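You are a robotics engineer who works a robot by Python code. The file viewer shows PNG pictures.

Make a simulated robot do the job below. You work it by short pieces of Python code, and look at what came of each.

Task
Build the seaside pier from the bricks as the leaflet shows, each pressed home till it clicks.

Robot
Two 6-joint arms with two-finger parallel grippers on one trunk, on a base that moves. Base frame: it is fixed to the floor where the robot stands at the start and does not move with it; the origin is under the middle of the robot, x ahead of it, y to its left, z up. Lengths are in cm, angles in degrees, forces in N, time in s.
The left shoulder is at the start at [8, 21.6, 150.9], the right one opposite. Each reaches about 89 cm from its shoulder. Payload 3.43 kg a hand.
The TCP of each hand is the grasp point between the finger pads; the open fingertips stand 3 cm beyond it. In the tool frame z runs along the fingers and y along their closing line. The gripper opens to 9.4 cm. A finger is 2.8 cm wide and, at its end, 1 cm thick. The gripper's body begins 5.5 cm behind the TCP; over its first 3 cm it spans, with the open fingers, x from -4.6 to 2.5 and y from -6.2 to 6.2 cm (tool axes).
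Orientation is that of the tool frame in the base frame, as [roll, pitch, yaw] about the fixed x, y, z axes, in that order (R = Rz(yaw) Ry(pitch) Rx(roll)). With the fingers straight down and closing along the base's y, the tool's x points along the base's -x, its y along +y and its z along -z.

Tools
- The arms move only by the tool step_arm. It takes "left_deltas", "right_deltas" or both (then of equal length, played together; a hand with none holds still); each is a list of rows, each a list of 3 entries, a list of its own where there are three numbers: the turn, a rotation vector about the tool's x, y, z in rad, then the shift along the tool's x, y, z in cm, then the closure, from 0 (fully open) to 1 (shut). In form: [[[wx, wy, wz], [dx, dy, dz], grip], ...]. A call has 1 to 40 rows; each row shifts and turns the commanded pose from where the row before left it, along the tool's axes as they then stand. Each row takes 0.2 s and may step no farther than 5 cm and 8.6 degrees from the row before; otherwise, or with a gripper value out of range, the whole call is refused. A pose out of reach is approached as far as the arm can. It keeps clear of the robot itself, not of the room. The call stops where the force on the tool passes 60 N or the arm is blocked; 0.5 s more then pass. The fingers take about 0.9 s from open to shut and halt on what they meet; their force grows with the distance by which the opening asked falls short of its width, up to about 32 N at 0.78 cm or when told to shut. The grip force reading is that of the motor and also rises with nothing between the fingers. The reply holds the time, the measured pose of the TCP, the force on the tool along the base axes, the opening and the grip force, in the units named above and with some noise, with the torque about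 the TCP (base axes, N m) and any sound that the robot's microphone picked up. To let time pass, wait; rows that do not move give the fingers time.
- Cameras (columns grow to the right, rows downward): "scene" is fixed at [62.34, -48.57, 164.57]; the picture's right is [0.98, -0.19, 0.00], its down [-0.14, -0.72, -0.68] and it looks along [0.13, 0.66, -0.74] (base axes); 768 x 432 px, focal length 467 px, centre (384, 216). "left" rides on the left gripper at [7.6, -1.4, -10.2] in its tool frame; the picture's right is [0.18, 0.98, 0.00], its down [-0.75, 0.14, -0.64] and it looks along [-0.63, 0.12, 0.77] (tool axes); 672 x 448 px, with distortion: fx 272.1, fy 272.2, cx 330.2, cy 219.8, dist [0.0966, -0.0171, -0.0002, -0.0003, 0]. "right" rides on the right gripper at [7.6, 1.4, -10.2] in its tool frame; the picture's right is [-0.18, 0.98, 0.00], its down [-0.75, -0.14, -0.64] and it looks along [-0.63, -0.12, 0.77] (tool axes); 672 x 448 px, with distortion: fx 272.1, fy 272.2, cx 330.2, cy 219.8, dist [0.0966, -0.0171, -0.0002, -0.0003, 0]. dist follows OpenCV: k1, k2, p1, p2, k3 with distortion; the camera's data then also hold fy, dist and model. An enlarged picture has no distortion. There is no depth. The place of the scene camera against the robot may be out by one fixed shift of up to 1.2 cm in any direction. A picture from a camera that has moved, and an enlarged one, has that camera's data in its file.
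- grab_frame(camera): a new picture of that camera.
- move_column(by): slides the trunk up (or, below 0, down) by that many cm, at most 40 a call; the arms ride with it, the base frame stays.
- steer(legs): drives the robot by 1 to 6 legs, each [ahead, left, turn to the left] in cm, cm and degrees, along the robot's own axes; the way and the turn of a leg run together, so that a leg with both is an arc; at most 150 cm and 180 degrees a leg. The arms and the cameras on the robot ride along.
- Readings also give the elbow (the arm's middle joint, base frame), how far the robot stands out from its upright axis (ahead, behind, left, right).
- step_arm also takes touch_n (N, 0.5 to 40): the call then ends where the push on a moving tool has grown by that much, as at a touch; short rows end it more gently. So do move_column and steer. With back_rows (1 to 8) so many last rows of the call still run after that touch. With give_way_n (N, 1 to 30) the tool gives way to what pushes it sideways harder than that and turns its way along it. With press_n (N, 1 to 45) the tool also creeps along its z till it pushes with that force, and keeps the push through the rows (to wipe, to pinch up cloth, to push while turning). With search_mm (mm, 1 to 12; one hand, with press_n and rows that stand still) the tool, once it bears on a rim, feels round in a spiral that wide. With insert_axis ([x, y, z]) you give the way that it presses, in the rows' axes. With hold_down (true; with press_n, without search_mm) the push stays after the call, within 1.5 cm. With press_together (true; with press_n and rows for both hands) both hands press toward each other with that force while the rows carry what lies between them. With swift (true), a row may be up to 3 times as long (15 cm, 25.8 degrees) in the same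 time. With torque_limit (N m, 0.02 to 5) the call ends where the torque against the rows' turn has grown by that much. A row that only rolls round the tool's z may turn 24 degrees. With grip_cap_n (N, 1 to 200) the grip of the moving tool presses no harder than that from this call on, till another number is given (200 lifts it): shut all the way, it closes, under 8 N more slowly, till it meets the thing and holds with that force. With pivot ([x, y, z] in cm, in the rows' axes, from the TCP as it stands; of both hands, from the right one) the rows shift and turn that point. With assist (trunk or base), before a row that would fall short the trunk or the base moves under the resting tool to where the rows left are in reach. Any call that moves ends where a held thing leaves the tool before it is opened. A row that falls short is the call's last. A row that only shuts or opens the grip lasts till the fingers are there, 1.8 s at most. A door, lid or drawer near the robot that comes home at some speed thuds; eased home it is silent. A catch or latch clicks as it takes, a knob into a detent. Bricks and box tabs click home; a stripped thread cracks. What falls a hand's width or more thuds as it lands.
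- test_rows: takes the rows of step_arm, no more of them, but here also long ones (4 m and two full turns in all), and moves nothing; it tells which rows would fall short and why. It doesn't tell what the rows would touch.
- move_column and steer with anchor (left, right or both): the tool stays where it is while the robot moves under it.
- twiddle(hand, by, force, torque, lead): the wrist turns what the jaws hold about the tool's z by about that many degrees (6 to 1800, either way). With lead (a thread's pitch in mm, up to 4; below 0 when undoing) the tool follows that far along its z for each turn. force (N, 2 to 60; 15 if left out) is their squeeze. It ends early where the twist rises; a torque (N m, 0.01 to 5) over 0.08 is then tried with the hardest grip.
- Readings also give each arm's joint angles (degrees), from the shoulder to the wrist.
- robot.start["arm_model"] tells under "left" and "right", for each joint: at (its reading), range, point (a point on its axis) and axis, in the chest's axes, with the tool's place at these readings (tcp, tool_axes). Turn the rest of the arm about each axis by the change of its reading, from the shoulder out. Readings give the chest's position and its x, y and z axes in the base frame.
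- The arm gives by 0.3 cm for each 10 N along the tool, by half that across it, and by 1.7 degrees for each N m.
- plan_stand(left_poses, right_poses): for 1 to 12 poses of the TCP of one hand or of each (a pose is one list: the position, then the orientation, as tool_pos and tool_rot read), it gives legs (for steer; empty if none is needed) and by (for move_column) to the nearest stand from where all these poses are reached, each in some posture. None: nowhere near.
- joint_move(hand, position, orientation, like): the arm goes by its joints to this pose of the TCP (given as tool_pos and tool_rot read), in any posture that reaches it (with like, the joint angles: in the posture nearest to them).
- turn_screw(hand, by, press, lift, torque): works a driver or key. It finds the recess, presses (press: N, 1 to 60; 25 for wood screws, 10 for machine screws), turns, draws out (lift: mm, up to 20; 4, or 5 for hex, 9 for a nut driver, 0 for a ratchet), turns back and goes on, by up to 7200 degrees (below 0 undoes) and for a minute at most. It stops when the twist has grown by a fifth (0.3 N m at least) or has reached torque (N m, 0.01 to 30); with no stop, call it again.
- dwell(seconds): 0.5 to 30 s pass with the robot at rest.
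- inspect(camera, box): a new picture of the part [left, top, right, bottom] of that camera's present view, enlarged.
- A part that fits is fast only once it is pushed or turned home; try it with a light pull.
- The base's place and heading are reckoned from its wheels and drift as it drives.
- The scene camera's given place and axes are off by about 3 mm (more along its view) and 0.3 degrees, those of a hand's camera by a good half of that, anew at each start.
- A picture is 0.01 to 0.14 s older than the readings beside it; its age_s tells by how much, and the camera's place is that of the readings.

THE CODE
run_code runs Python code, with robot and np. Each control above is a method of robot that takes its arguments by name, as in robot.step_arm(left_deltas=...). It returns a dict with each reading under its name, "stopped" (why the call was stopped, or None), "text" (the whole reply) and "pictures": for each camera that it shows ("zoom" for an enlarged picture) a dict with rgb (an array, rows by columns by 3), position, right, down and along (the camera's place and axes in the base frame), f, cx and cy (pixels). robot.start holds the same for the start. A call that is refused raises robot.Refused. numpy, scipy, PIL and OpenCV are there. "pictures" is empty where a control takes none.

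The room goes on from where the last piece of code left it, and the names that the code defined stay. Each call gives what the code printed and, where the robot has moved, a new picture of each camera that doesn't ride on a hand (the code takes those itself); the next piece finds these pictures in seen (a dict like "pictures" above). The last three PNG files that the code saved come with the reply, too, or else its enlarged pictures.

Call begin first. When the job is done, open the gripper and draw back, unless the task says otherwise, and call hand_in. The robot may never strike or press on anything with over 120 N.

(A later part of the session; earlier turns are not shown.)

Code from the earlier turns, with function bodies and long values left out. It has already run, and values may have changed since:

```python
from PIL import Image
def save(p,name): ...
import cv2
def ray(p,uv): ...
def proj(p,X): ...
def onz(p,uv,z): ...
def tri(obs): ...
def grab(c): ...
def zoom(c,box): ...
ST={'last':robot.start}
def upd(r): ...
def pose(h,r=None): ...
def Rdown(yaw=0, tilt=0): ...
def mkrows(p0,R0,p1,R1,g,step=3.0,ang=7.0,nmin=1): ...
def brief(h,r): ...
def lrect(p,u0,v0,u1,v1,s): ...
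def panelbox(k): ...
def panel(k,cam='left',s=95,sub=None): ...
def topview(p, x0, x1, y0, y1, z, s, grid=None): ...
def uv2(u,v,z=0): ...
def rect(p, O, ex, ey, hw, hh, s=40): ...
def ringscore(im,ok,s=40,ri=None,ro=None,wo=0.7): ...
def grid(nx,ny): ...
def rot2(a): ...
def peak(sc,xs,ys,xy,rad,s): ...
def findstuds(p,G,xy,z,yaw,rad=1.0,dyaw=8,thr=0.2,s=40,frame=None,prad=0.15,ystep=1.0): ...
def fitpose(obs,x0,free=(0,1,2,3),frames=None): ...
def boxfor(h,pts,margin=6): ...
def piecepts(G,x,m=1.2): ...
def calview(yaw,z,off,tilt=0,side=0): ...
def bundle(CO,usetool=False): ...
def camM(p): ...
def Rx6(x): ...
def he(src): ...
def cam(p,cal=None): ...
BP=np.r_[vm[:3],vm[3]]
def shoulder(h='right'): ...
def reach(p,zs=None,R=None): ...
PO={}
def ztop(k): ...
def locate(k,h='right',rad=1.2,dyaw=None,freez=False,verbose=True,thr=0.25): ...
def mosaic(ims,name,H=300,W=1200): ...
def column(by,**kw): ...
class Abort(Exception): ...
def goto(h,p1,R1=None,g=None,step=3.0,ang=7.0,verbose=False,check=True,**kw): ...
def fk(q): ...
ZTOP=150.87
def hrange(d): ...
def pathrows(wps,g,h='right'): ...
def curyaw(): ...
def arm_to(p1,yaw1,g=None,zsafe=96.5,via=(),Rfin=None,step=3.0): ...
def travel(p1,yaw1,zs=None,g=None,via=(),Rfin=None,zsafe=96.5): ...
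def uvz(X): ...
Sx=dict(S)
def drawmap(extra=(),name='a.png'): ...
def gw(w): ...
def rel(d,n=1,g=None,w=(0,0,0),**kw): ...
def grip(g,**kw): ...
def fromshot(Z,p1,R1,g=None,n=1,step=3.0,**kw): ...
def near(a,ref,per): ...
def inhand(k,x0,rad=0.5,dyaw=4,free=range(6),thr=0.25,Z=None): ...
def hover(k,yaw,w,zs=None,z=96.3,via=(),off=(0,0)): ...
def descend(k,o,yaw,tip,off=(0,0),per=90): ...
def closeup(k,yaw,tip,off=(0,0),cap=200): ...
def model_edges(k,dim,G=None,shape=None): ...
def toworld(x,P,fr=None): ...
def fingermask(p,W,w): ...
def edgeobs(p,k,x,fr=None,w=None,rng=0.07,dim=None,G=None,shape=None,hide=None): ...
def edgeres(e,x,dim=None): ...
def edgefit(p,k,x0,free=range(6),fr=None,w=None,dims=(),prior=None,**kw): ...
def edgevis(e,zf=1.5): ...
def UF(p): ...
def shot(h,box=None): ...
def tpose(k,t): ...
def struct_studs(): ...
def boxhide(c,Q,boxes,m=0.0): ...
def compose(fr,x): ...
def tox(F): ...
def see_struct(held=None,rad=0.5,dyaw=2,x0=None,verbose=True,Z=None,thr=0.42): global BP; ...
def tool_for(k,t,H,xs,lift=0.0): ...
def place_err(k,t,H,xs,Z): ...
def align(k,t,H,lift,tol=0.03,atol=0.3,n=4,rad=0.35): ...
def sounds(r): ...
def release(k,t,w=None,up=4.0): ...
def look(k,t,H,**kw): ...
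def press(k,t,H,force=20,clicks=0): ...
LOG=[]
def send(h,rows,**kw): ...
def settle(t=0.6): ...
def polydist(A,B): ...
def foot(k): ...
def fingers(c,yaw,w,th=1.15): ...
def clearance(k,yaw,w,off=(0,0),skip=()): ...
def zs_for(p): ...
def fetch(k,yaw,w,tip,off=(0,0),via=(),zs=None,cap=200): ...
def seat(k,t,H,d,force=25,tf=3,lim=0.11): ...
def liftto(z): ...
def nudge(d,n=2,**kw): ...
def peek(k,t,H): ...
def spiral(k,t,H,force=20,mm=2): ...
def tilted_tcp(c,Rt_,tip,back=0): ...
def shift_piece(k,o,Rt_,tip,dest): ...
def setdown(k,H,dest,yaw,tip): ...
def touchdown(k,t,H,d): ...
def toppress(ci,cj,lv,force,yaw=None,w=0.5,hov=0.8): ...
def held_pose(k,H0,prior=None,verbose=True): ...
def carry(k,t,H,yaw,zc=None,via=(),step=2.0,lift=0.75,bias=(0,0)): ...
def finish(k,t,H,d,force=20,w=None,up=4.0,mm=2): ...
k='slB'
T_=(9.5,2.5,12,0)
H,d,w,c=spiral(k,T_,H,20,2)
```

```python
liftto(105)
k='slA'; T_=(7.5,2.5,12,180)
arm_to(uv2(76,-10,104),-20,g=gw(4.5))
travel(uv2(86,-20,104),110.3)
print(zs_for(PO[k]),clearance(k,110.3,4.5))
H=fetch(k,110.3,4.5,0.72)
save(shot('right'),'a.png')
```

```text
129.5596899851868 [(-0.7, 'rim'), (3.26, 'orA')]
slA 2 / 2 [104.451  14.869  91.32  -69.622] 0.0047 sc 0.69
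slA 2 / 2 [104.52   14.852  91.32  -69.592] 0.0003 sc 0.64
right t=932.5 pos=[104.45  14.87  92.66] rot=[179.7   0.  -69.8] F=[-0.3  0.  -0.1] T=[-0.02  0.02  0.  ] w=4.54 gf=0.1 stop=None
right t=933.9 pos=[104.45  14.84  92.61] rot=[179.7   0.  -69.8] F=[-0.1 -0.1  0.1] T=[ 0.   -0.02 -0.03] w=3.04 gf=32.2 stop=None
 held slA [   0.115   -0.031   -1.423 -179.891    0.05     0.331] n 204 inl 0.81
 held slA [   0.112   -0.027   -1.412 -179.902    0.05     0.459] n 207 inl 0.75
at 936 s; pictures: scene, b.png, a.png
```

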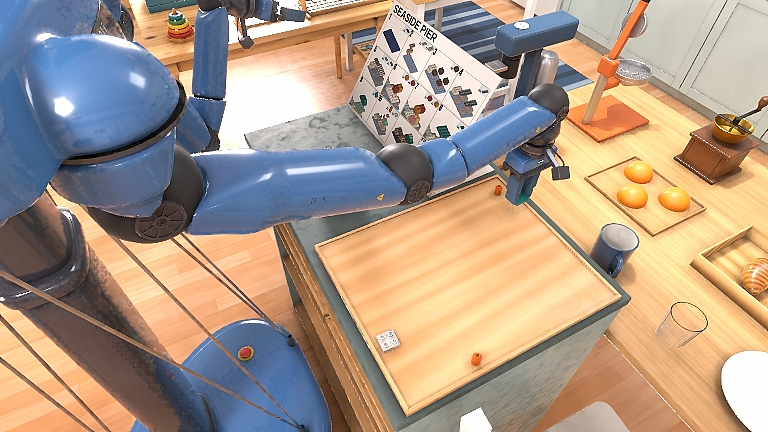

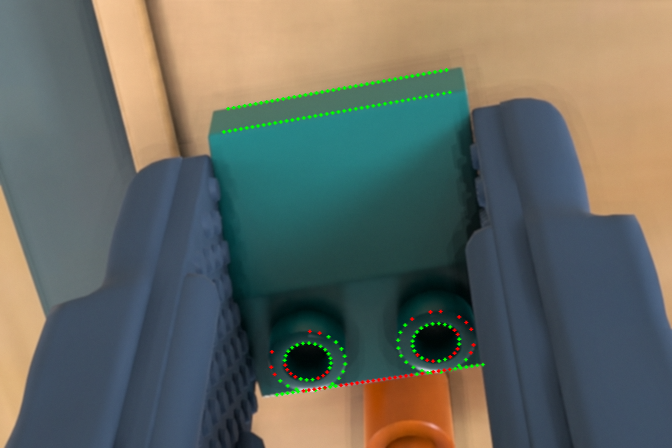

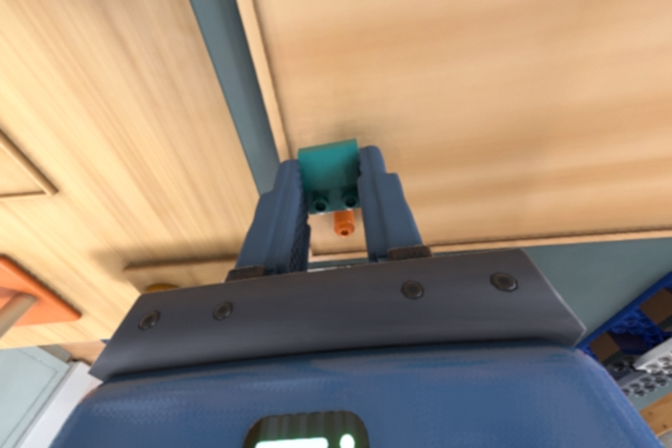

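```python
H,d=carry(k,T_,H,-81.9,zc=104.8,bias=(-0.15,0.0),via=[uv2(80,-16)],step=1.5)
xs,os_,d,w=align(k,(T_[0]+0.03/1.6,T_[1],T_[2],T_[3]),H,0.68,tol=0.05,atol=0.5,n=2)
H,d=touchdown(k,T_,H,d)
```

```text
held slA [   0.13    -0.033   -1.446 -179.895    0.05     0.635] n 200 inl 0.8
 held slA [   0.104   -0.024   -1.556 -180.119    0.052    0.63 ] n 201 inl 0.78
 struct 22 / 22 [ 65.877  31.458  89.289 -81.989  -0.069  -0.109] rms 0.0103 max 0.028
 held slA [   0.061   -0.016   -1.48  -180.138    0.05     0.476] n 167 inl 0.79
 struct 18 / 18 [ 65.896  31.439  89.213 -81.99   -0.324  -0.029] rms 0.0097 max 0.021
  err [ 0.008 -0.036  1.601] [ 0.093  0.116 -0.416]
  err [-0.052  0.041  0.818] [0.085 0.131 0.09 ]
  err [0.005 0.037 0.759] [0.108 0.146 0.081]
 struct 18 / 18 [ 65.864  31.392  89.257 -82.023  -0.36   -0.08 ] rms 0.0099 max 0.024
  err [-0.178  0.038  0.763] [0.079 0.121 0.076]
  err [ 0.002 -0.007  0.595] [0.061 0.112 0.076]
right t=957.8 pos=[ 66.35  28.28 100.53] rot=[180.    0.7  98.3] F=[-0.2 -0.2  0.5] T=[ 0.01  0.02 -0.01] w=3.04 gf=32.1 stop=stop
 held slA [   0.038   -0.015   -1.456 -180.007    0.049    0.277] n 161 inl 0.82
  look [ 0.106 -0.005  0.262] [ 0.052 -0.195  0.151] plate [ 65.924  31.521  89.208 -81.908] 19
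at 958 s; pictures: scene, a.png, b.png
```

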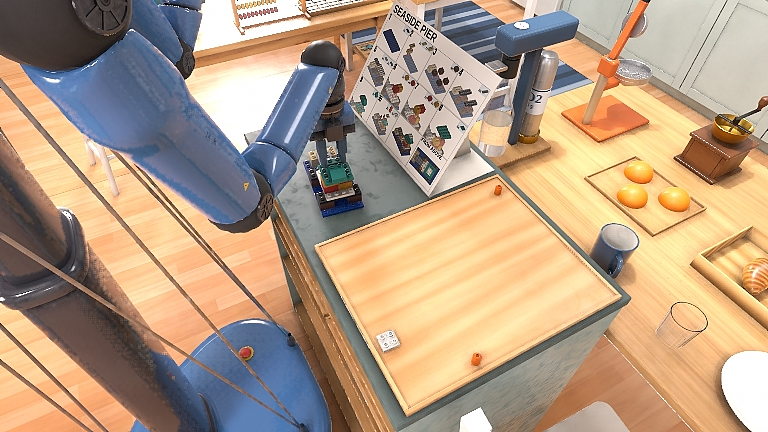

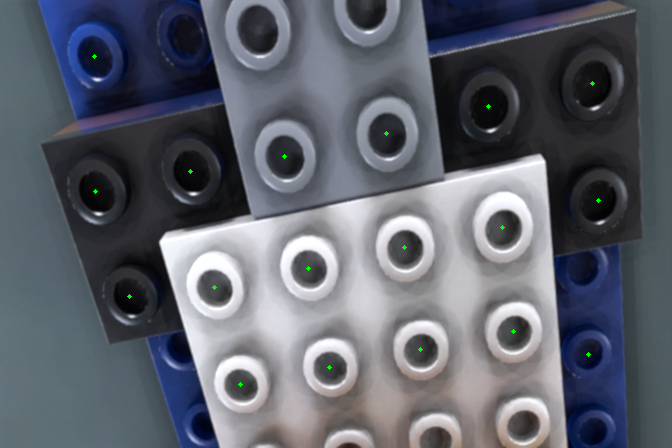

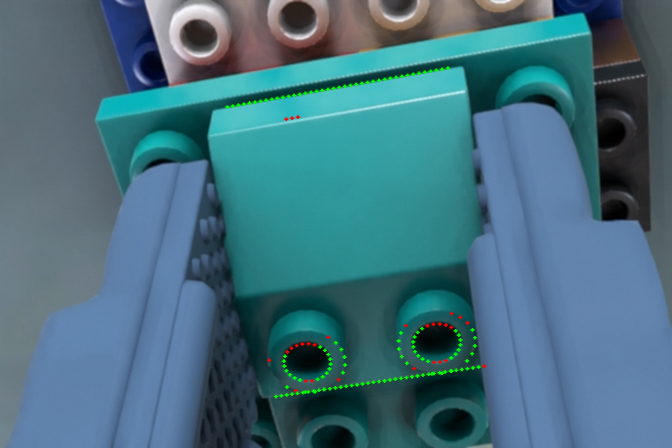

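```python
H,d,w,c=press(k,T_,H,20)
if c:
    release(k,T_,up=3); settle(0.6); xs,os_=see_struct(); Image.fromarray(os_['vis']).save('a.png')
```

```text
>> 963.5 heard: click
right t=963.5 pos=[ 66.36  28.44 100.21] rot=[179.8   0.6  98.3] F=[1.  1.1 0.7] T=[-0.02  0.04 -0.01] w=3.04 gf=31.7 stop=stopped in row 23 (right ha ['heard: click']
  F [0.13, 0.15, 0.16]
 held slA [   0.094   -0.024   -1.537 -179.974    0.05     0.225] n 201 inl 0.68
  look [ 0.127 -0.009 -0.118] [-0.069  0.031  0.085] plate [ 65.827  31.417  89.094 -81.826] 19
  clicks 1
right t=967.1 pos=[ 66.31  28.31 103.15] rot=[180.    0.8  98.3] F=[ 0.6 -0.3 -0.1] T=[-0.03 -0.03 -0.01] w=4.36 gf=0.0 stop=None []
 struct 24 / 24 [ 65.943  31.427  89.208 -81.853  -0.869  -0.296] rms 0.0104 max 0.035
at 968 s; pictures: scene, b.png, a.png
```

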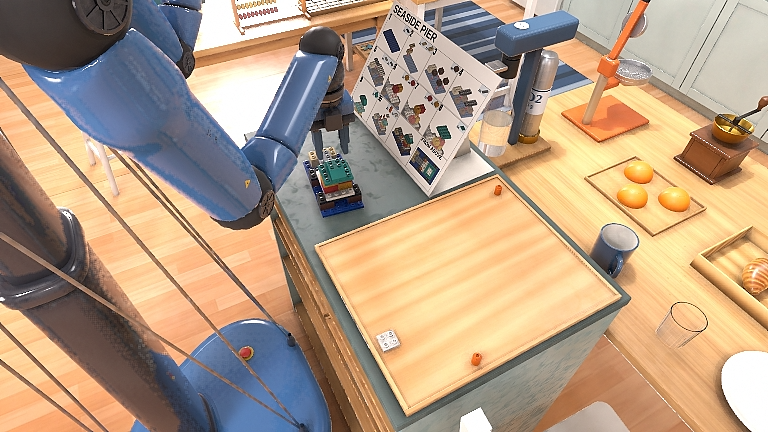

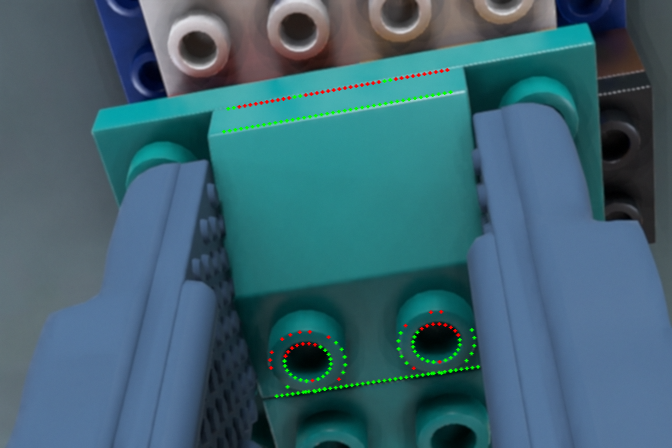

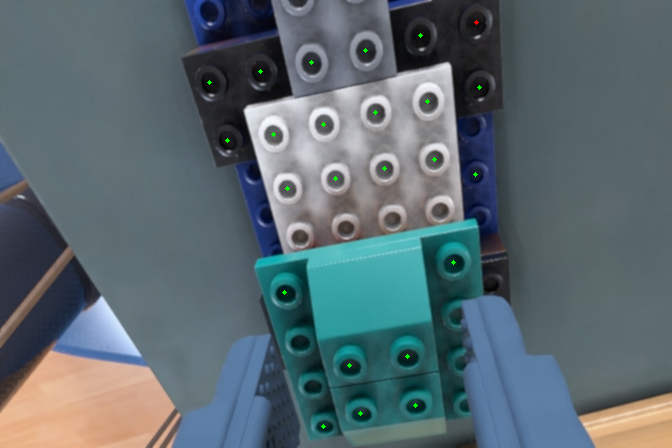

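```python
liftto(105)
k='orB'; T_=(5,4,5,0)
arm_to(uv2(72,-10,104),-72,g=gw(3.4))
H=fetch(k,-72,3.4,0.7,zs=ZTOP)
save(shot('right'),'a.png')
```

```text
orB 1 / 1 [ 84.118 -17.594  91.32  -72.01 ] 0.0 sc 0.62
orB 1 / 1 [ 84.139 -17.572  91.32  -72.02 ] 0.0 sc 0.63
right t=978.7 pos=[ 84.12 -17.47  92.76] rot=[-179.9    0.3  108. ] F=[0.2 0.5 0.6] T=[-0.03 -0.01  0.  ] w=3.47 gf=0.1 stop=None
right t=979.9 pos=[ 84.14 -17.47  92.73] rot=[-179.9    0.3  108. ] F=[ 0.6 -0.1  0.8] T=[-0.02  0.    0.  ] w=1.45 gf=31.7 stop=None
 held orB [ 0.165 -0.02  -1.402 -0.01   0.05  -0.051] n 61 inl 0.67
 held orB [ 0.233 -0.031 -1.512 -0.01   0.05  -0.069] n 63 inl 0.71
at 982 s; pictures: scene, b.png, a.png
```

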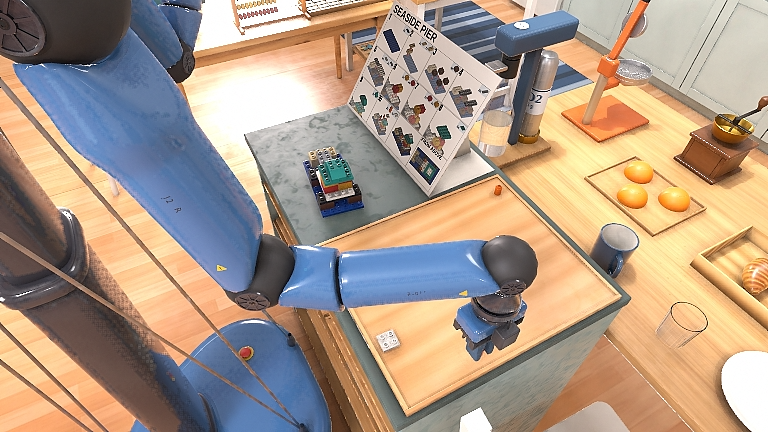

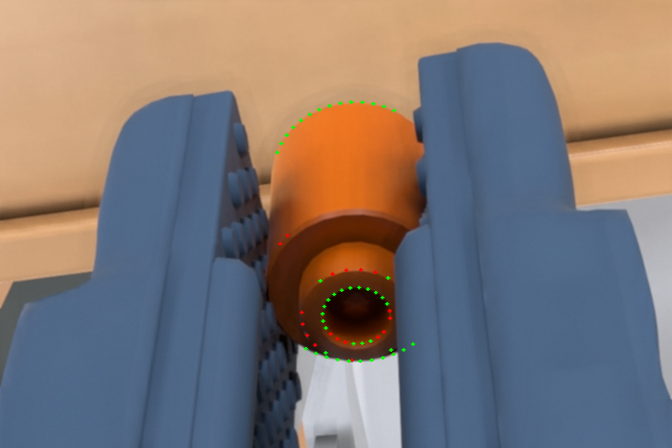

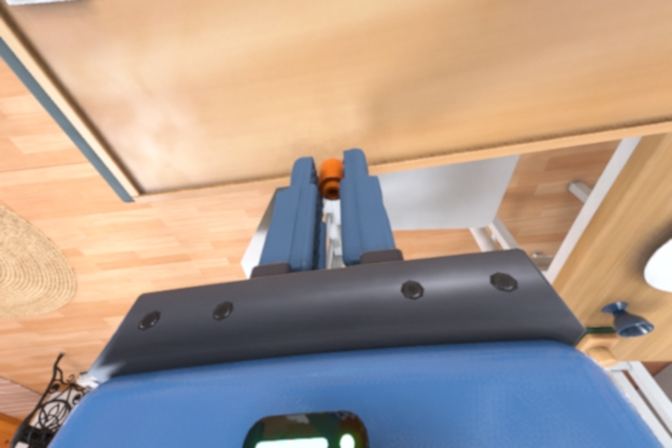

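```python
_held2=held_pose
def held_pose(k,H0,prior=None,verbose=True):
    if k[:2]!='or' or (prior is not None and prior[2]==0.1): return _held2(k,H0,prior,verbose)
    H0=np.array(H0,float); p,R=pose('right'); Ru=R@np.diag([-1.,1,-1])
    C=np.array([[x,y,z] for x in(-1.3,1.3) for y in(-1.3,1.3) for z in(0,-2.7)])
    Z=shot('right',boxfor('right',toworld(H0,C,(p,Ru)),1)); best=None
    for dz in (0,-0.15,0.15,-0.3,-0.45,-0.6):
        x,e=edgefit(Z,k,H0+[0,0,dz,0,0,0],fr=UF(Z),free=(1,2)); n=(abs(e['r'])<0.02).sum()
        if best is None or n>best[0]*1.05: best=(n,x,e)
    n,x,e=best
    if verbose: print(' held',k,x,'n',len(e['r']),'inl',n)
    return x,e
H=np.array([0.14,-0.02,-1.37,0,0.05,0]); H,e=held_pose(k,H)
rel([0,0,4],n=4)
H,d=carry(k,T_,H,-81.9,zc=104,via=[uv2(72,-12)],step=1.5)
save(zoom('scene',[280,100,400,230]),'c.png')
```

```text
held orB [ 0.14  -0.009 -1.372  0.     0.05   0.   ] n 60 inl 40
 held orB [ 0.14  -0.013 -1.357  0.     0.05   0.   ] n 63 inl 46
 struct 30 / 30 [ 65.835  31.392  89.151 -81.939  -0.018  -0.047] rms 0.0097 max 0.028
 held orB [ 0.14  -0.013 -1.379  0.     0.05   0.   ] n 62 inl 42
 struct 23 / 23 [ 65.886  31.445  89.089 -81.99   -0.238  -0.065] rms 0.0107 max 0.036
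  err [ 0.098 -0.071  1.554] [ 0.207 -0.152  0.322]
  err [-0.03   0.01   0.757] [ 0.157 -0.228 -0.167]
at 998 s; pictures: scene, a.png, b.png, c.png
```

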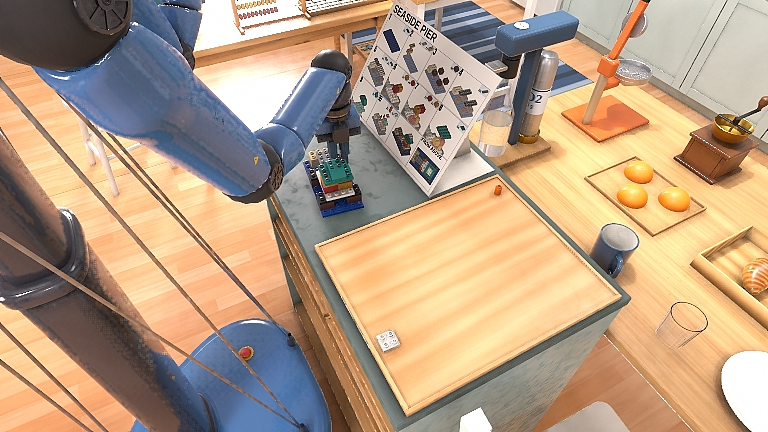

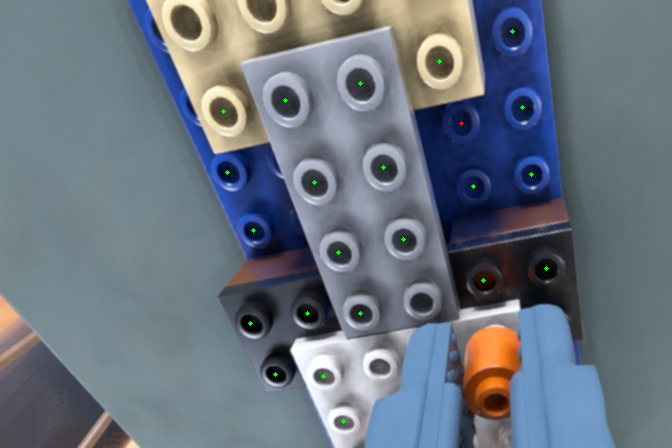

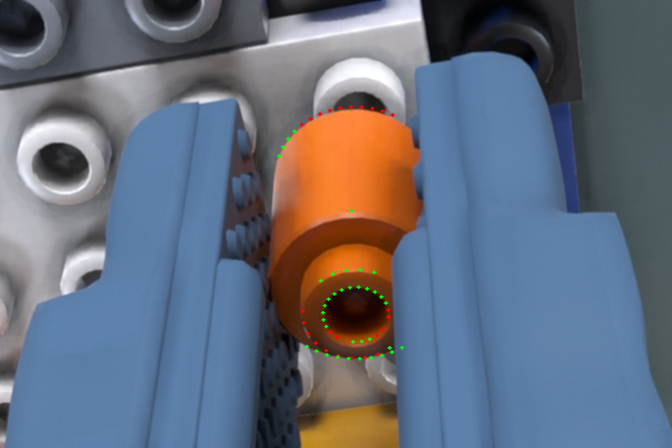

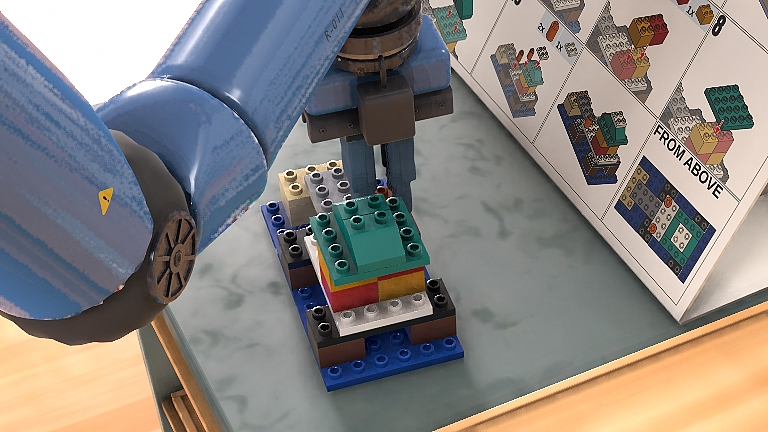

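```python
H,d=touchdown(k,T_,H,d); print(ST['last']['right_mean force'])
if d[2]<0.39 and np.abs(d[:2]).max()<0.15: H,d,w,c=press(k,T_,H,10)
else: H,d,w,c=spiral(k,T_,H,10,2)
print(c)
```

```text
right t=1000.4 pos=[68.21 32.72 96.03] rot=[179.9   0.4  97.9] F=[-0.7 -0.8  0.1] T=[-0.02  0.01 -0.01] w=1.45 gf=31.3 stop=stoppe
 held orB [ 0.14  -0.015 -1.375  0.     0.05   0.   ] n 62 inl 43
  look [0.019 0.031 0.332] [ 0.122 -0.23  -0.175] plate [ 65.895  31.427  89.223 -81.991] 23
[-0.41, -0.53, 0.89]
right t=1003.3 pos=[68.24 32.77 96.03] rot=[179.9   0.4  97.9] F=[ 1.2 -0.1  0.3] T=[ 0.01  0.05 -0.01] w=1.45 gf=31.5 stop=stopped in row 10 (right h []
  F [0.13, 0.35, 1.06]
 held orB [ 0.14  -0.014 -1.371  0.     0.05   0.   ] n 60 inl 46
  look [-0.003  0.034  0.337] [ 0.085 -0.239 -0.161] plate [ 65.895  31.427  89.221 -82.005] 22
  clicks 0
0
at 1004 s; pictures: scene, b.png
```

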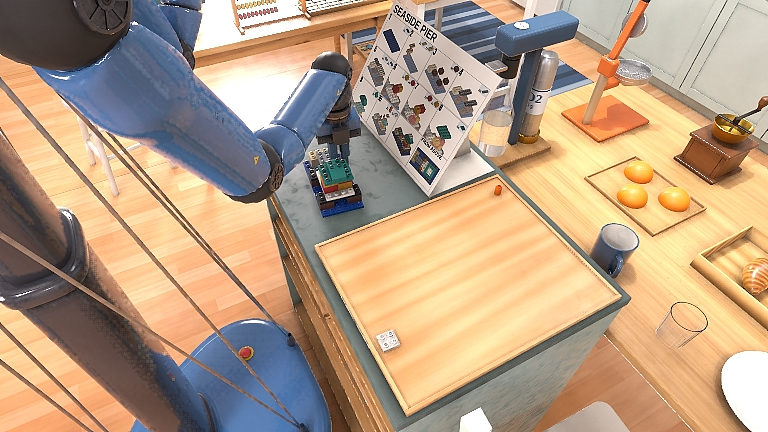

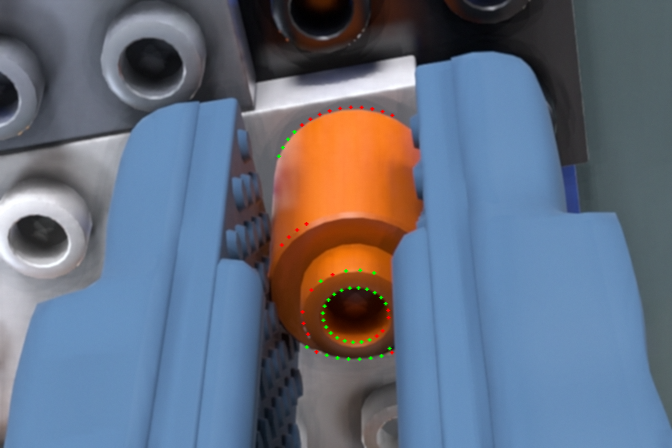

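```python
H,d,w,c=spiral(k,T_,H,14,2); print(c)
```

```text
>> 1009.4 heard: click
right t=1009.4 pos=[68.32 33.09 95.61] rot=[-179.8    0.3   98. ] F=[-1.2 -0.9  2.5] T=[-0.02 -0.01  0.02] w=1.45 gf=32.0 stop=sto
['the right tool went since the first touch: [0.3, 0.4, -0.42]', 'heard: click', 'stopped in row 3 (right hand): it sank and bears again, or is held from two sides; the commanded pose is now the measured one']
  F [0.33, -0.06, 0.95]
 held orB [ 0.14  -0.014 -1.374  0.     0.05   0.   ] n 66 inl 45
  look [ 0.079 -0.005 -0.08 ] [-0.001 -0.194 -0.083] plate [ 66.033  31.894  89.142 -82.031] 21
1
at 1010 s; pictures: scene, b.png
```

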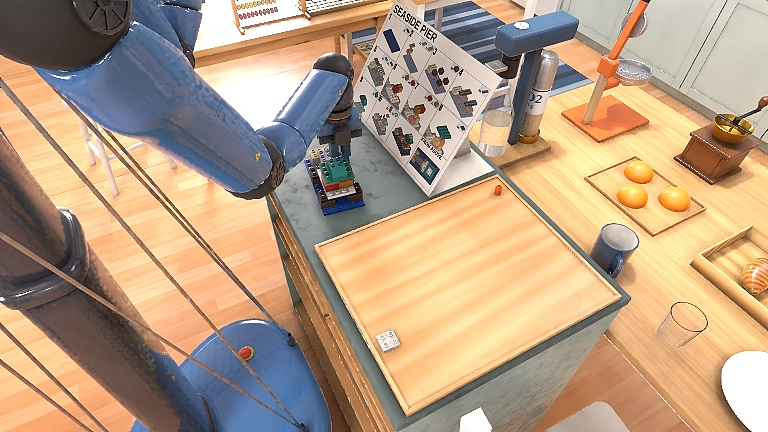

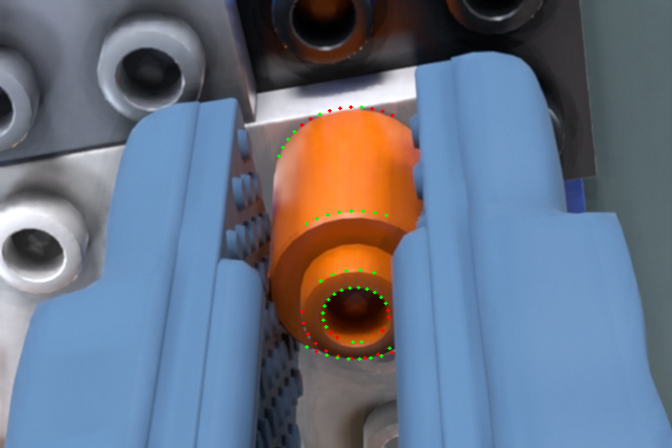

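```python
release(k,T_,up=4); settle(0.6); xs,os_=see_struct(); Image.fromarray(os_['vis']).save('a.png')
liftto(104.5)
k='orA'; yaw=87.0; PO[k][3]=yaw; Rt_=Rdown(yaw,20)
ph=tilted_tcp(PO[k],Rt_,0.85,6); print(uvz(ph),reach(tilted_tcp(PO[k],Rt_,0.85),R=Rt_,zs=131),reach(ph,R=Rt_,zs=131))
arm_to(uv2(74,-10,104),-20,g=gw(3.4))
arm_to(uv2(86,-19,104),yaw)
travel(ph,yaw,zs=131,Rfin=Rt_); settle(1)
x,o=locate(k,rad=0.6,dyaw=0.01); PO[k]=x
save(shot('right'),'b.png'); print(ST['last']['right_joint angles'])
```

```text
right t=1012.8 pos=[68.53 33.18 99.65] rot=[-179.9    0.2   98. ] F=[ 0.  -0.1 -0.9] T=[ 0.05 -0.03  0.04] w=2.76 gf=0.0 stop=None []
 struct 27 / 27 [ 66.206  31.887  89.197 -81.973  -0.253   0.07 ] rms 0.0122 max 0.04
[[102.78  -15.376  98.227]] (np.float64(62.1919410524129), np.float64(19.147223411531158), np.float64(65.07268010646163), np.float64(2.0670837912254107)) (np.float64(61.4068455670466), np.float64(13.509067686815712), np.float64(62.875238307795534), np.float64(12.412477102139812))
orA 1 / 1 [102.585  20.209  91.32   86.99 ] 0.0 sc 0.59
[-0.8, 50.1, 0.0, 59.0, 19.0, -100.7, -63.3]
at 1026 s; pictures: scene, a.png, b.png
```

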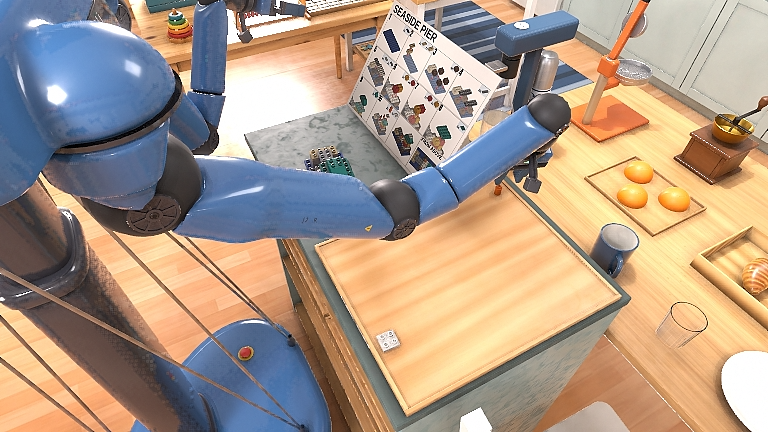

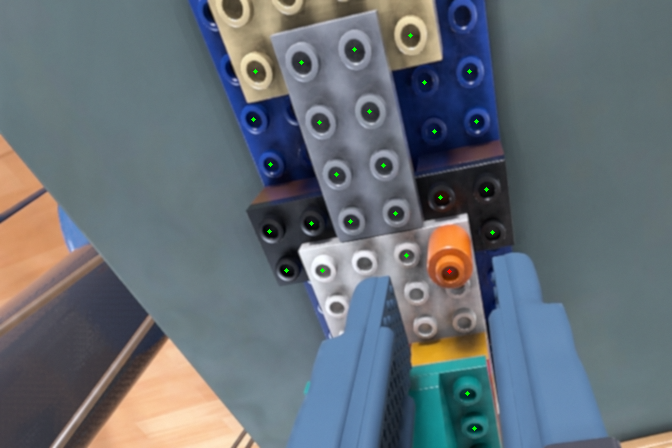

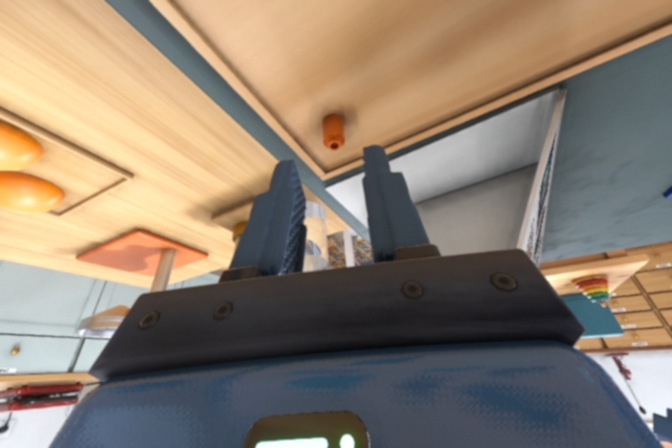

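```python
shift_piece(k,o,Rt_,0.85,uv2(100,-23))
```

```text
right t=1028.7 pos=[102.5   18.44  94.62] rot=[179.9  19.7 -92.8] F=[ 0.2 -0.4  0.6] T=[-0.03  0.    0.01] w=3.46 gf=0.0 stop=None
orA 1 / 1 [102.542  20.207  91.32   86.98 ] 0.0 sc 0.51
right t=1031.4 pos=[102.7   19.02  92.56] rot=[179.9  19.8 -92.8] F=[ 0.4 -0.7  0.4] T=[0.   0.01 0.01] w=3.46 gf=0.0 stop=None
right t=1032.6 pos=[102.65  19.07  92.6 ] rot=[179.9  19.8 -92.8] F=[ 0.6 -0.5  0.2] T=[0.   0.02 0.01] w=1.43 gf=32.0 stop=None
right t=1040.3 pos=[102.32   7.8   92.6 ] rot=[-179.6   19.8  -92.6] F=[ 0.6 -0.6  1.2] T=[-0.04  0.01  0.01] w=1.43 gf=32.3 stop=stopped in row 12 (right hand): the force on the tool changed by as much as was asked; the commanded pose now lies on the row's line, as far along as the tool got
orA 1 / 1 [102.408   8.923  91.32   86.97 ] 0.0 sc 0.52
at 1044 s; pictures: scene, a.png, b.png
```

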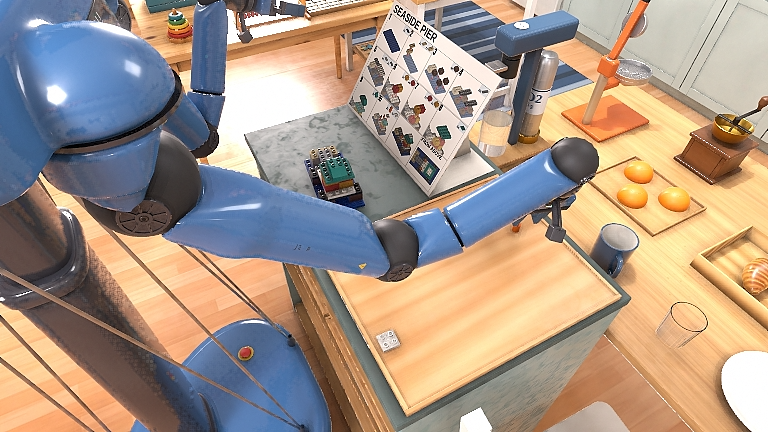

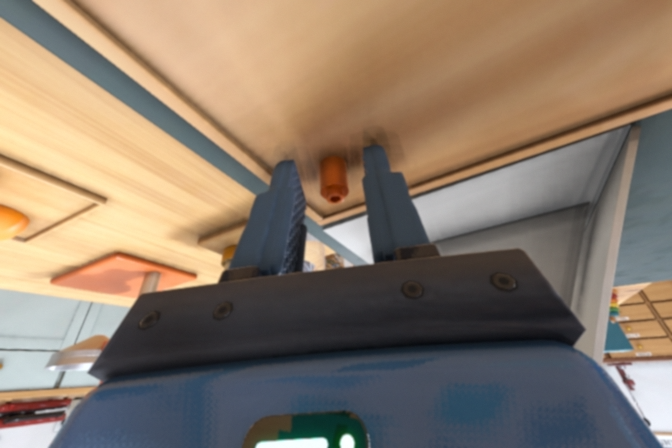

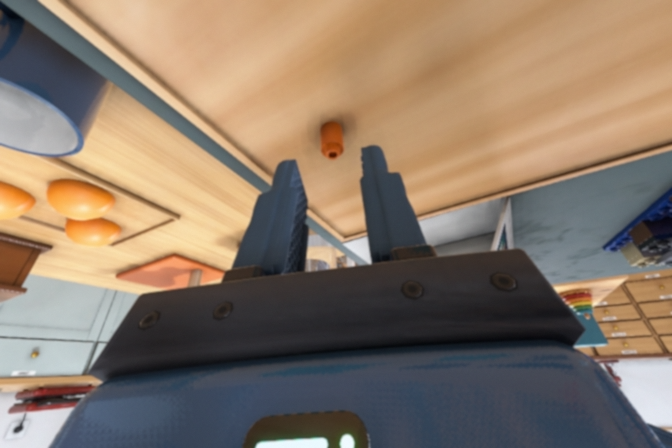

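```python
T_=(5,1,5,0)
H=fetch(k,18,3.4,0.7,zs=138)
H,d=carry(k,T_,H,-82,zc=104.3,via=[uv2(76,-14)],step=1.5,bias=(0.06,0))
H,d=touchdown(k,T_,H,d)
```

```text
orA 1 / 1 [102.581   8.883  91.32   17.99 ] 0.0 sc 0.4
orA 1 / 1 [102.466   8.963  91.32   17.98 ] 0.0 sc 0.26
right t=1052.9 pos=[102.29   8.85  92.67] rot=[ 179.9   -0.1 -161.9] F=[-0.2 -0.3  0.6] T=[-0.05 -0.03 -0.02] w=3.44 gf=0.1 stop=None
right t=1054.4 pos=[102.29   8.87  92.69] rot=[-179.9    0.2 -162.3] F=[0.1 0.3 1.6] T=[-0.01 -0.04  0.04] w=1.43 gf=32.2 stop=None
 held orA [ 0.061 -0.031 -1.348 -0.01   0.051 -0.047] n 59 inl 0.53
 held orA [ 0.061 -0.024 -1.318 -0.01   0.051 -0.047] n 51 inl 34
 held orA [ 0.061 -0.025 -1.326 -0.01   0.051 -0.047] n 53 inl 32
 held orA [ 0.061 -0.016 -1.378 -0.01   0.051 -0.047] n 54 inl 43
 struct 32 / 32 [ 66.252  31.926  89.179 -82.115  -0.25    0.088] rms 0.0146 max 0.062
 held orA [ 0.061 -0.018 -1.375 -0.01   0.051 -0.047] n 52 inl 43
 struct 22 / 22 [ 66.166  31.984  89.161 -82.042  -0.105   0.109] rms 0.0122 max 0.055
  err [ 0.029 -0.06   1.621] [0.077 0.13  0.061]
  err [-0.022  0.011  0.8  ] [-0.017 -0.147 -0.286]
right t=1076.6 pos=[63.8  32.31 95.95] rot=[-179.8    0.2   97.7] F=[-0.3 -0.7  0.4] T=[ 0.01  0.   -0.02] w=1.43 gf=31.9 stop=sto
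 held orA [ 0.061 -0.018 -1.38  -0.01   0.051 -0.047] n 55 inl 49
  look [ 0.08  -0.008  0.215] [-0.032 -0.102 -0.293] plate [ 66.201  31.891  89.181 -82.027] 20
at 1077 s; pictures: scene, a.png, b.png
```

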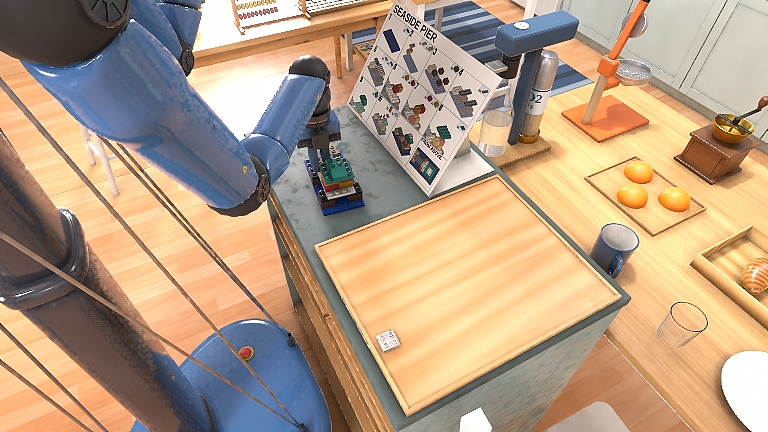

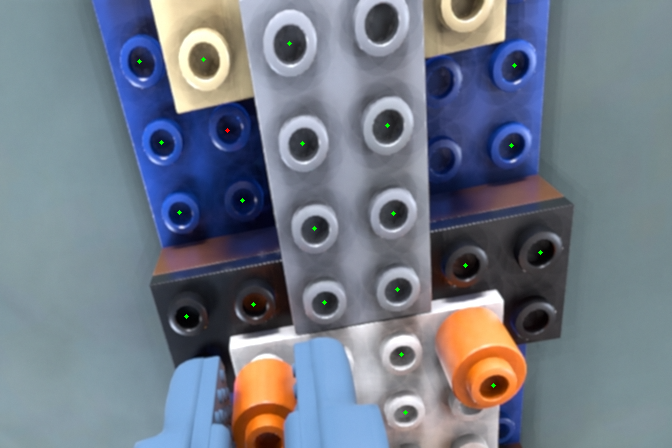

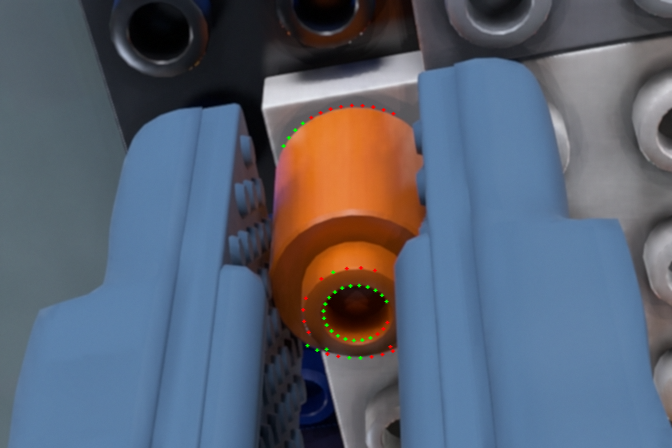

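```python
H,d,w,c=press(k,T_,H,14)
if not c: raise Abort('no click')
release(k,T_,up=4); settle(0.6); xs,os_=see_struct(); Image.fromarray(os_['vis']).save('c.png')
liftto(104.5)
k='whiteS'; T_=(8.5,2.5,15,90)
arm_to(uv2(72,-10,104),-20,g=gw(4.6))
H=fetch(k,13.4,4.6,0.12,zs=ZTOP)
print(reach(tool_for(k,T_,H,np.r_[BP,0,0],3.2)[0]),tool_for(k,T_,H,np.r_[BP,0,0],3.2)[0])
```

```text
>> 1080.9 heard: click
right t=1080.9 pos=[63.73 32.51 95.64] rot=[-179.9    0.2   97.7] F=[ 0.   1.  -0.2] T=[ 0.    0.03 -0.01] w=1.43 gf=32.1 stop=stopped in row 16 (righ ['heard: click']
  F [-0.43, 0.26, 0.67]
 held orA [ 0.061 -0.014 -1.387 -0.01   0.051 -0.047] n 58 inl 43
  look [ 0.078 -0.003 -0.066] [ 0.018 -0.153 -0.157] plate [ 66.184  31.934  89.15  -82.142] 20
  clicks 1
right t=1084.2 pos=[63.56 32.35 99.63] rot=[-179.7    0.    97.8] F=[-0.3 -0.1  1. ] T=[-0.01  0.    0.03] w=2.75 gf=0.0 stop=None []
 struct 25 / 25 [ 66.017  31.912  89.171 -82.192  -0.19    0.111] rms 0.0152 max 0.065
whiteS 4 / 4 [ 70.261 -11.127  90.04   13.393] 0.0049 sc 0.74
whiteS 4 / 4 [ 70.317 -11.107  90.04   13.423] 0.0043 sc 0.72
right t=1094.9 pos=[ 70.28 -11.2   92.04] rot=[ 179.9    0.  -166.5] F=[ 0.8  0.  -0.4] T=[-0.04 -0.01  0.02] w=4.65 gf=0.1 stop=None
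right t=1096.3 pos=[ 70.27 -11.16  92.04] rot=[ 179.9   -0.1 -166.5] F=[ 0.8 -0.5 -0.1] T=[ 0.02  0.06 -0.01] w=3.08 gf=31.9 stop=None
 held whiteS [ 0.034 -0.013 -2.005  0.071  0.049 -0.27 ] n 294 inl 0.73
 held whiteS [ 0.1   -0.023 -2.097 -0.029  0.051 -0.222] n 289 inl 0.8
(np.float64(43.19167880004735), np.float64(25.610239787884638), np.float64(50.2135987513284), np.float64(15.630069873993243)) [ 66.574  27.168 104.708]
at 1098 s; pictures: scene, c.png, b.png
```

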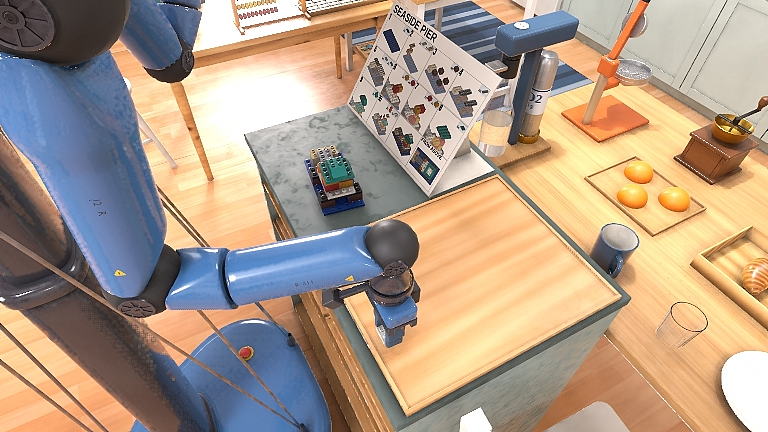

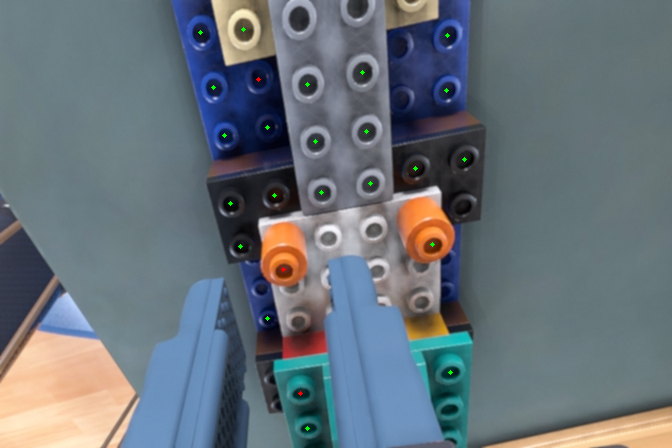

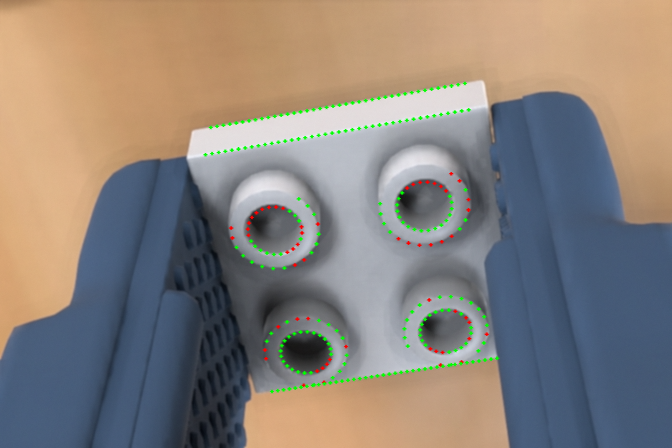

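```python
T_=(8.5,2.5,15,0)
arm_to(uv2(72,-24,101),0,step=1.5,zsafe=95)
H,e=held_pose(k,H)
H,d=carry(k,T_,H,-82.1,zc=104.5,via=[uv2(78,-10)],step=1.5,bias=(0.05,0))
H,d=touchdown(k,T_,H,d)
```

```text
held whiteS [ 0.117 -0.03  -2.125  0.033  0.05  -0.126] n 291 inl 0.78
 held whiteS [ 0.03  -0.011 -1.993 -0.004  0.049 -0.398] n 209 inl 0.85
 struct 17 / 17 [ 66.186  31.925  89.179 -82.045  -0.644  -0.231] rms 0.013 max 0.032
 held whiteS [ 0.07  -0.018 -2.053  0.007  0.049 -0.466] n 246 inl 0.69
 struct 16 / 16 [ 66.146  31.961  89.195 -82.033  -0.84   -0.229] rms 0.013 max 0.034
  err [ 0.071 -0.055  1.579] [-0.055 -0.441  0.043]
  err [0.027 0.087 0.79 ] [ 0.084 -0.072  0.052]
  err [-0.046  0.016  0.696] [-0.415  0.096  0.032]
right t=1114.6 pos=[ 66.83  27.31 101.74] rot=[-179.7    0.1   97.9] F=[-0.8 -0.5  0.7] T=[ 0.    0.01 -0.01] w=3.08 gf=32.2 stop=
 held whiteS [ 0.072 -0.019 -2.056  0.     0.049 -0.556] n 254 inl 0.7
  look [ 0.024 -0.041  0.251] [-0.389 -0.     0.024] plate [ 66.218  31.934  89.209 -82.108] 14
at 1115 s; pictures: scene, a.png, b.png
```

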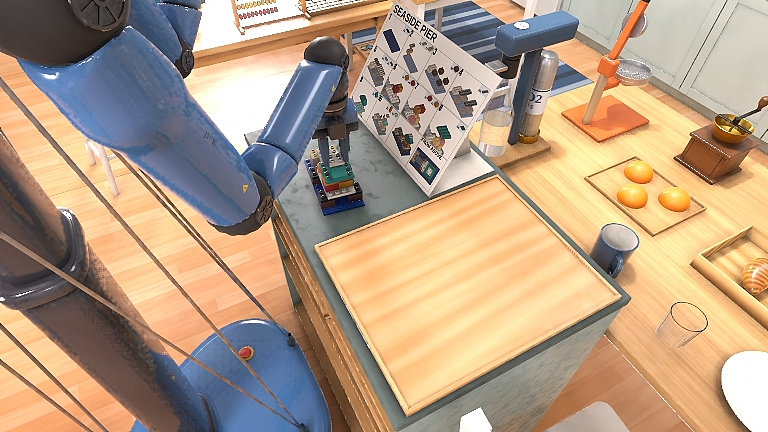

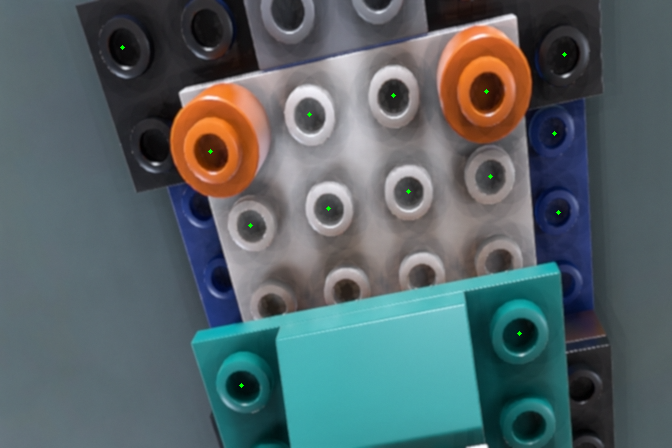

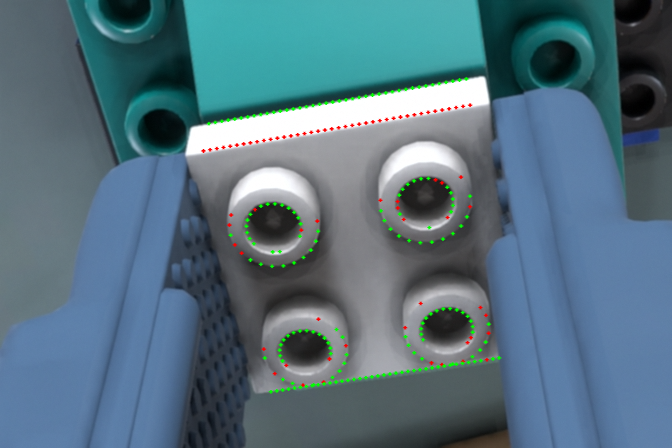

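```python
H,d,w,c=press(k,T_,H,20)
if c:
    release(k,T_,up=3); settle(0.6); xs,os_=see_struct(); Image.fromarray(os_['vis']).save('a.png')
print(LOG,len(LOG))
```

```text
right t=1119.0 pos=[ 66.82  27.28 101.88] rot=[179.8   0.3  97.9] F=[1.  0.3 1.7] T=[-0.03 -0.05  0.02] w=3.08 gf=32.1 stop=stopped in row 17 (right h []
  F [0.04, -0.15, 2.71]
 held whiteS [ 0.074 -0.02  -2.059  0.05   0.05  -0.589] n 244 inl 0.7
  look [-0.001 -0.026  0.25 ] [-0.045 -0.301  0.02 ] plate [ 66.227  31.893  89.218 -82.076] 14
  clicks 0
[(200.2, 'heard: click'), (237.0, 'heard: click'), (294.8, 'heard: click'), (342.0, 'heard: click'), (413.7, 'heard: click'), (471.3, 'heard: click'), (541.0, 'heard: click'), (601.4, 'heard: click'), (661.8, 'heard: click'), (697.5, 'heard: click'), (738.1, 'heard: click'), (776.7, 'heard: click'), (818.0, 'heard: click'), (867.1, 'heard: click'), (910.9, 'heard: click'), (963.5, 'heard: click'), (1009.4, 'heard: click'), (1080.9, 'heard: click')] 18
at 1119 s; pictures: scene, b.png
```

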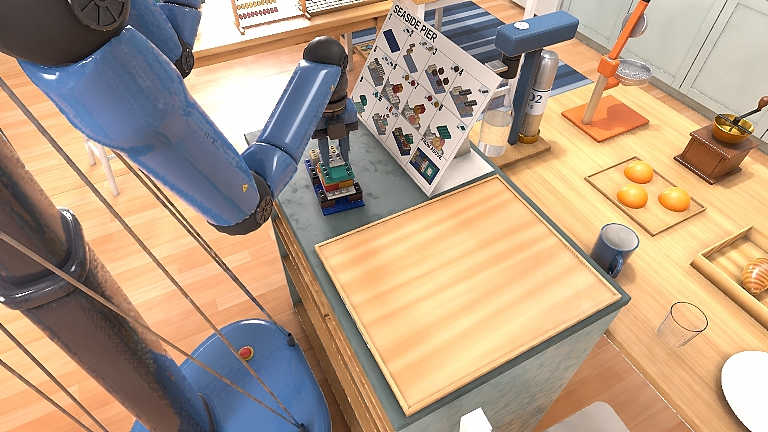

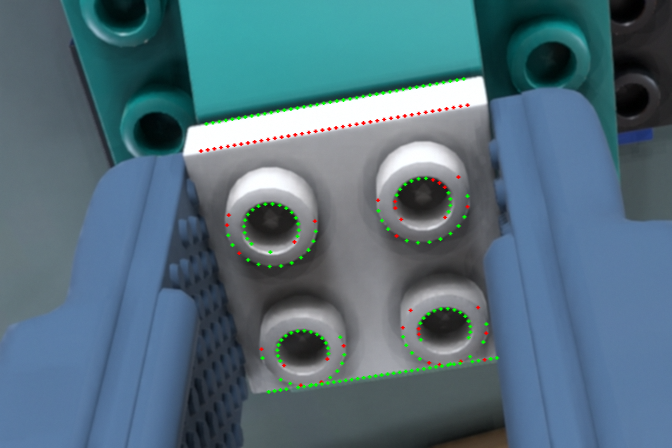

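```python
H,d,w,c=spiral(k,T_,H,20,2.5); print(c)
```

```text
>> 1126.2 heard: click
right t=1126.2 pos=[ 66.68  27.05 101.32] rot=[179.9   0.1  97.9] F=[-1.3 -1.2  1. ] T=[-0.04 -0.02  0.03] w=3.08 gf=31.7 stop=sto
['the right tool went since the first touch: [-0.1, -0.19, -0.42]', 'heard: click', 'stopped in row 3 (right hand): it sank and bears again, or is held from two sides; the commanded pose is now the measured one']
  F [0.42, 0.24, 1.11]
 held whiteS [ 0.088 -0.022 -2.081  0.044  0.048 -0.608] n 249 inl 0.68
  look [ 0.154 -0.01  -0.201] [-0.01  -0.074  0.221] plate [ 66.03   31.761  89.183 -82.345] 14
1
at 1127 s; pictures: scene, b.png
```

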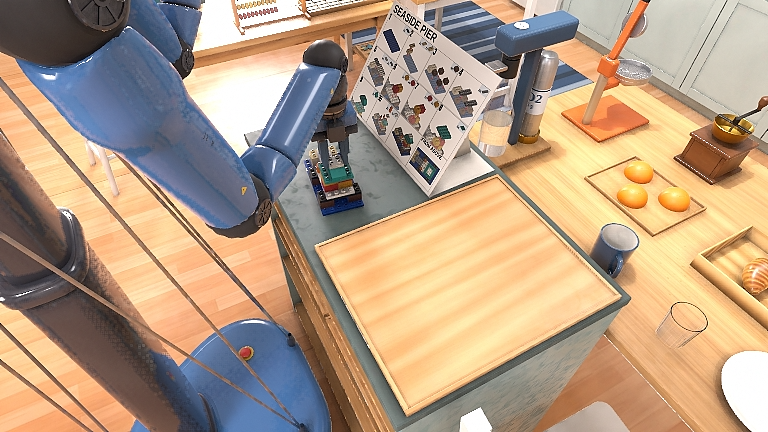

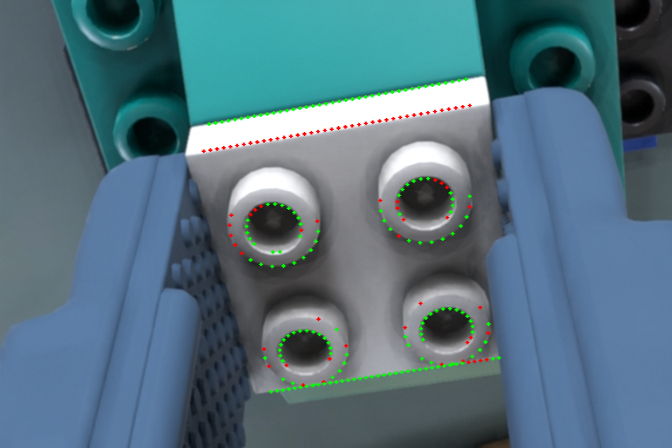

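```python
release(k,T_,up=3.5); settle(0.6); xs,os_=see_struct()
arm_to(uv2(78,-12,104.5),-20,g=0)
arm_to(uv2(80,-14,103),80)
def modelbox(h,m=3):
    C=np.array([[x,y,z] for x in(-9.8,9.8) for y in(-5,5) for z in(-1.2,10.4 if x>0 else 3.5)])
    return boxfor(h,toworld(np.r_[BP,0,0],C),m)
def upright(p,name):
    Image.fromarray(cv2.resize(p['rgb'][::-1,::-1],None,fx=1.5,fy=1.5,interpolation=cv2.INTER_CUBIC)).save(name)
arm_to(uv2(78,-9,101),118,Rfin=Rdown(118,48)); settle(0.8)
upright(shot('right',modelbox('right')),'a.png')
save(zoom('scene',[285,135,385,225]),'b.png')
```

```text
right t=1129.5 pos=[ 66.73  27.12 104.95] rot=[179.8   0.   97.9] F=[ 0.5 -0.5 -0.8] T=[0.02 0.   0.01] w=4.37 gf=0.0 stop=None []
 struct 19 / 19 [ 66.016  31.897  89.205 -82.319  -0.616  -0.172] rms 0.0109 max 0.027
at 1139 s; pictures: scene, a.png, b.png
```

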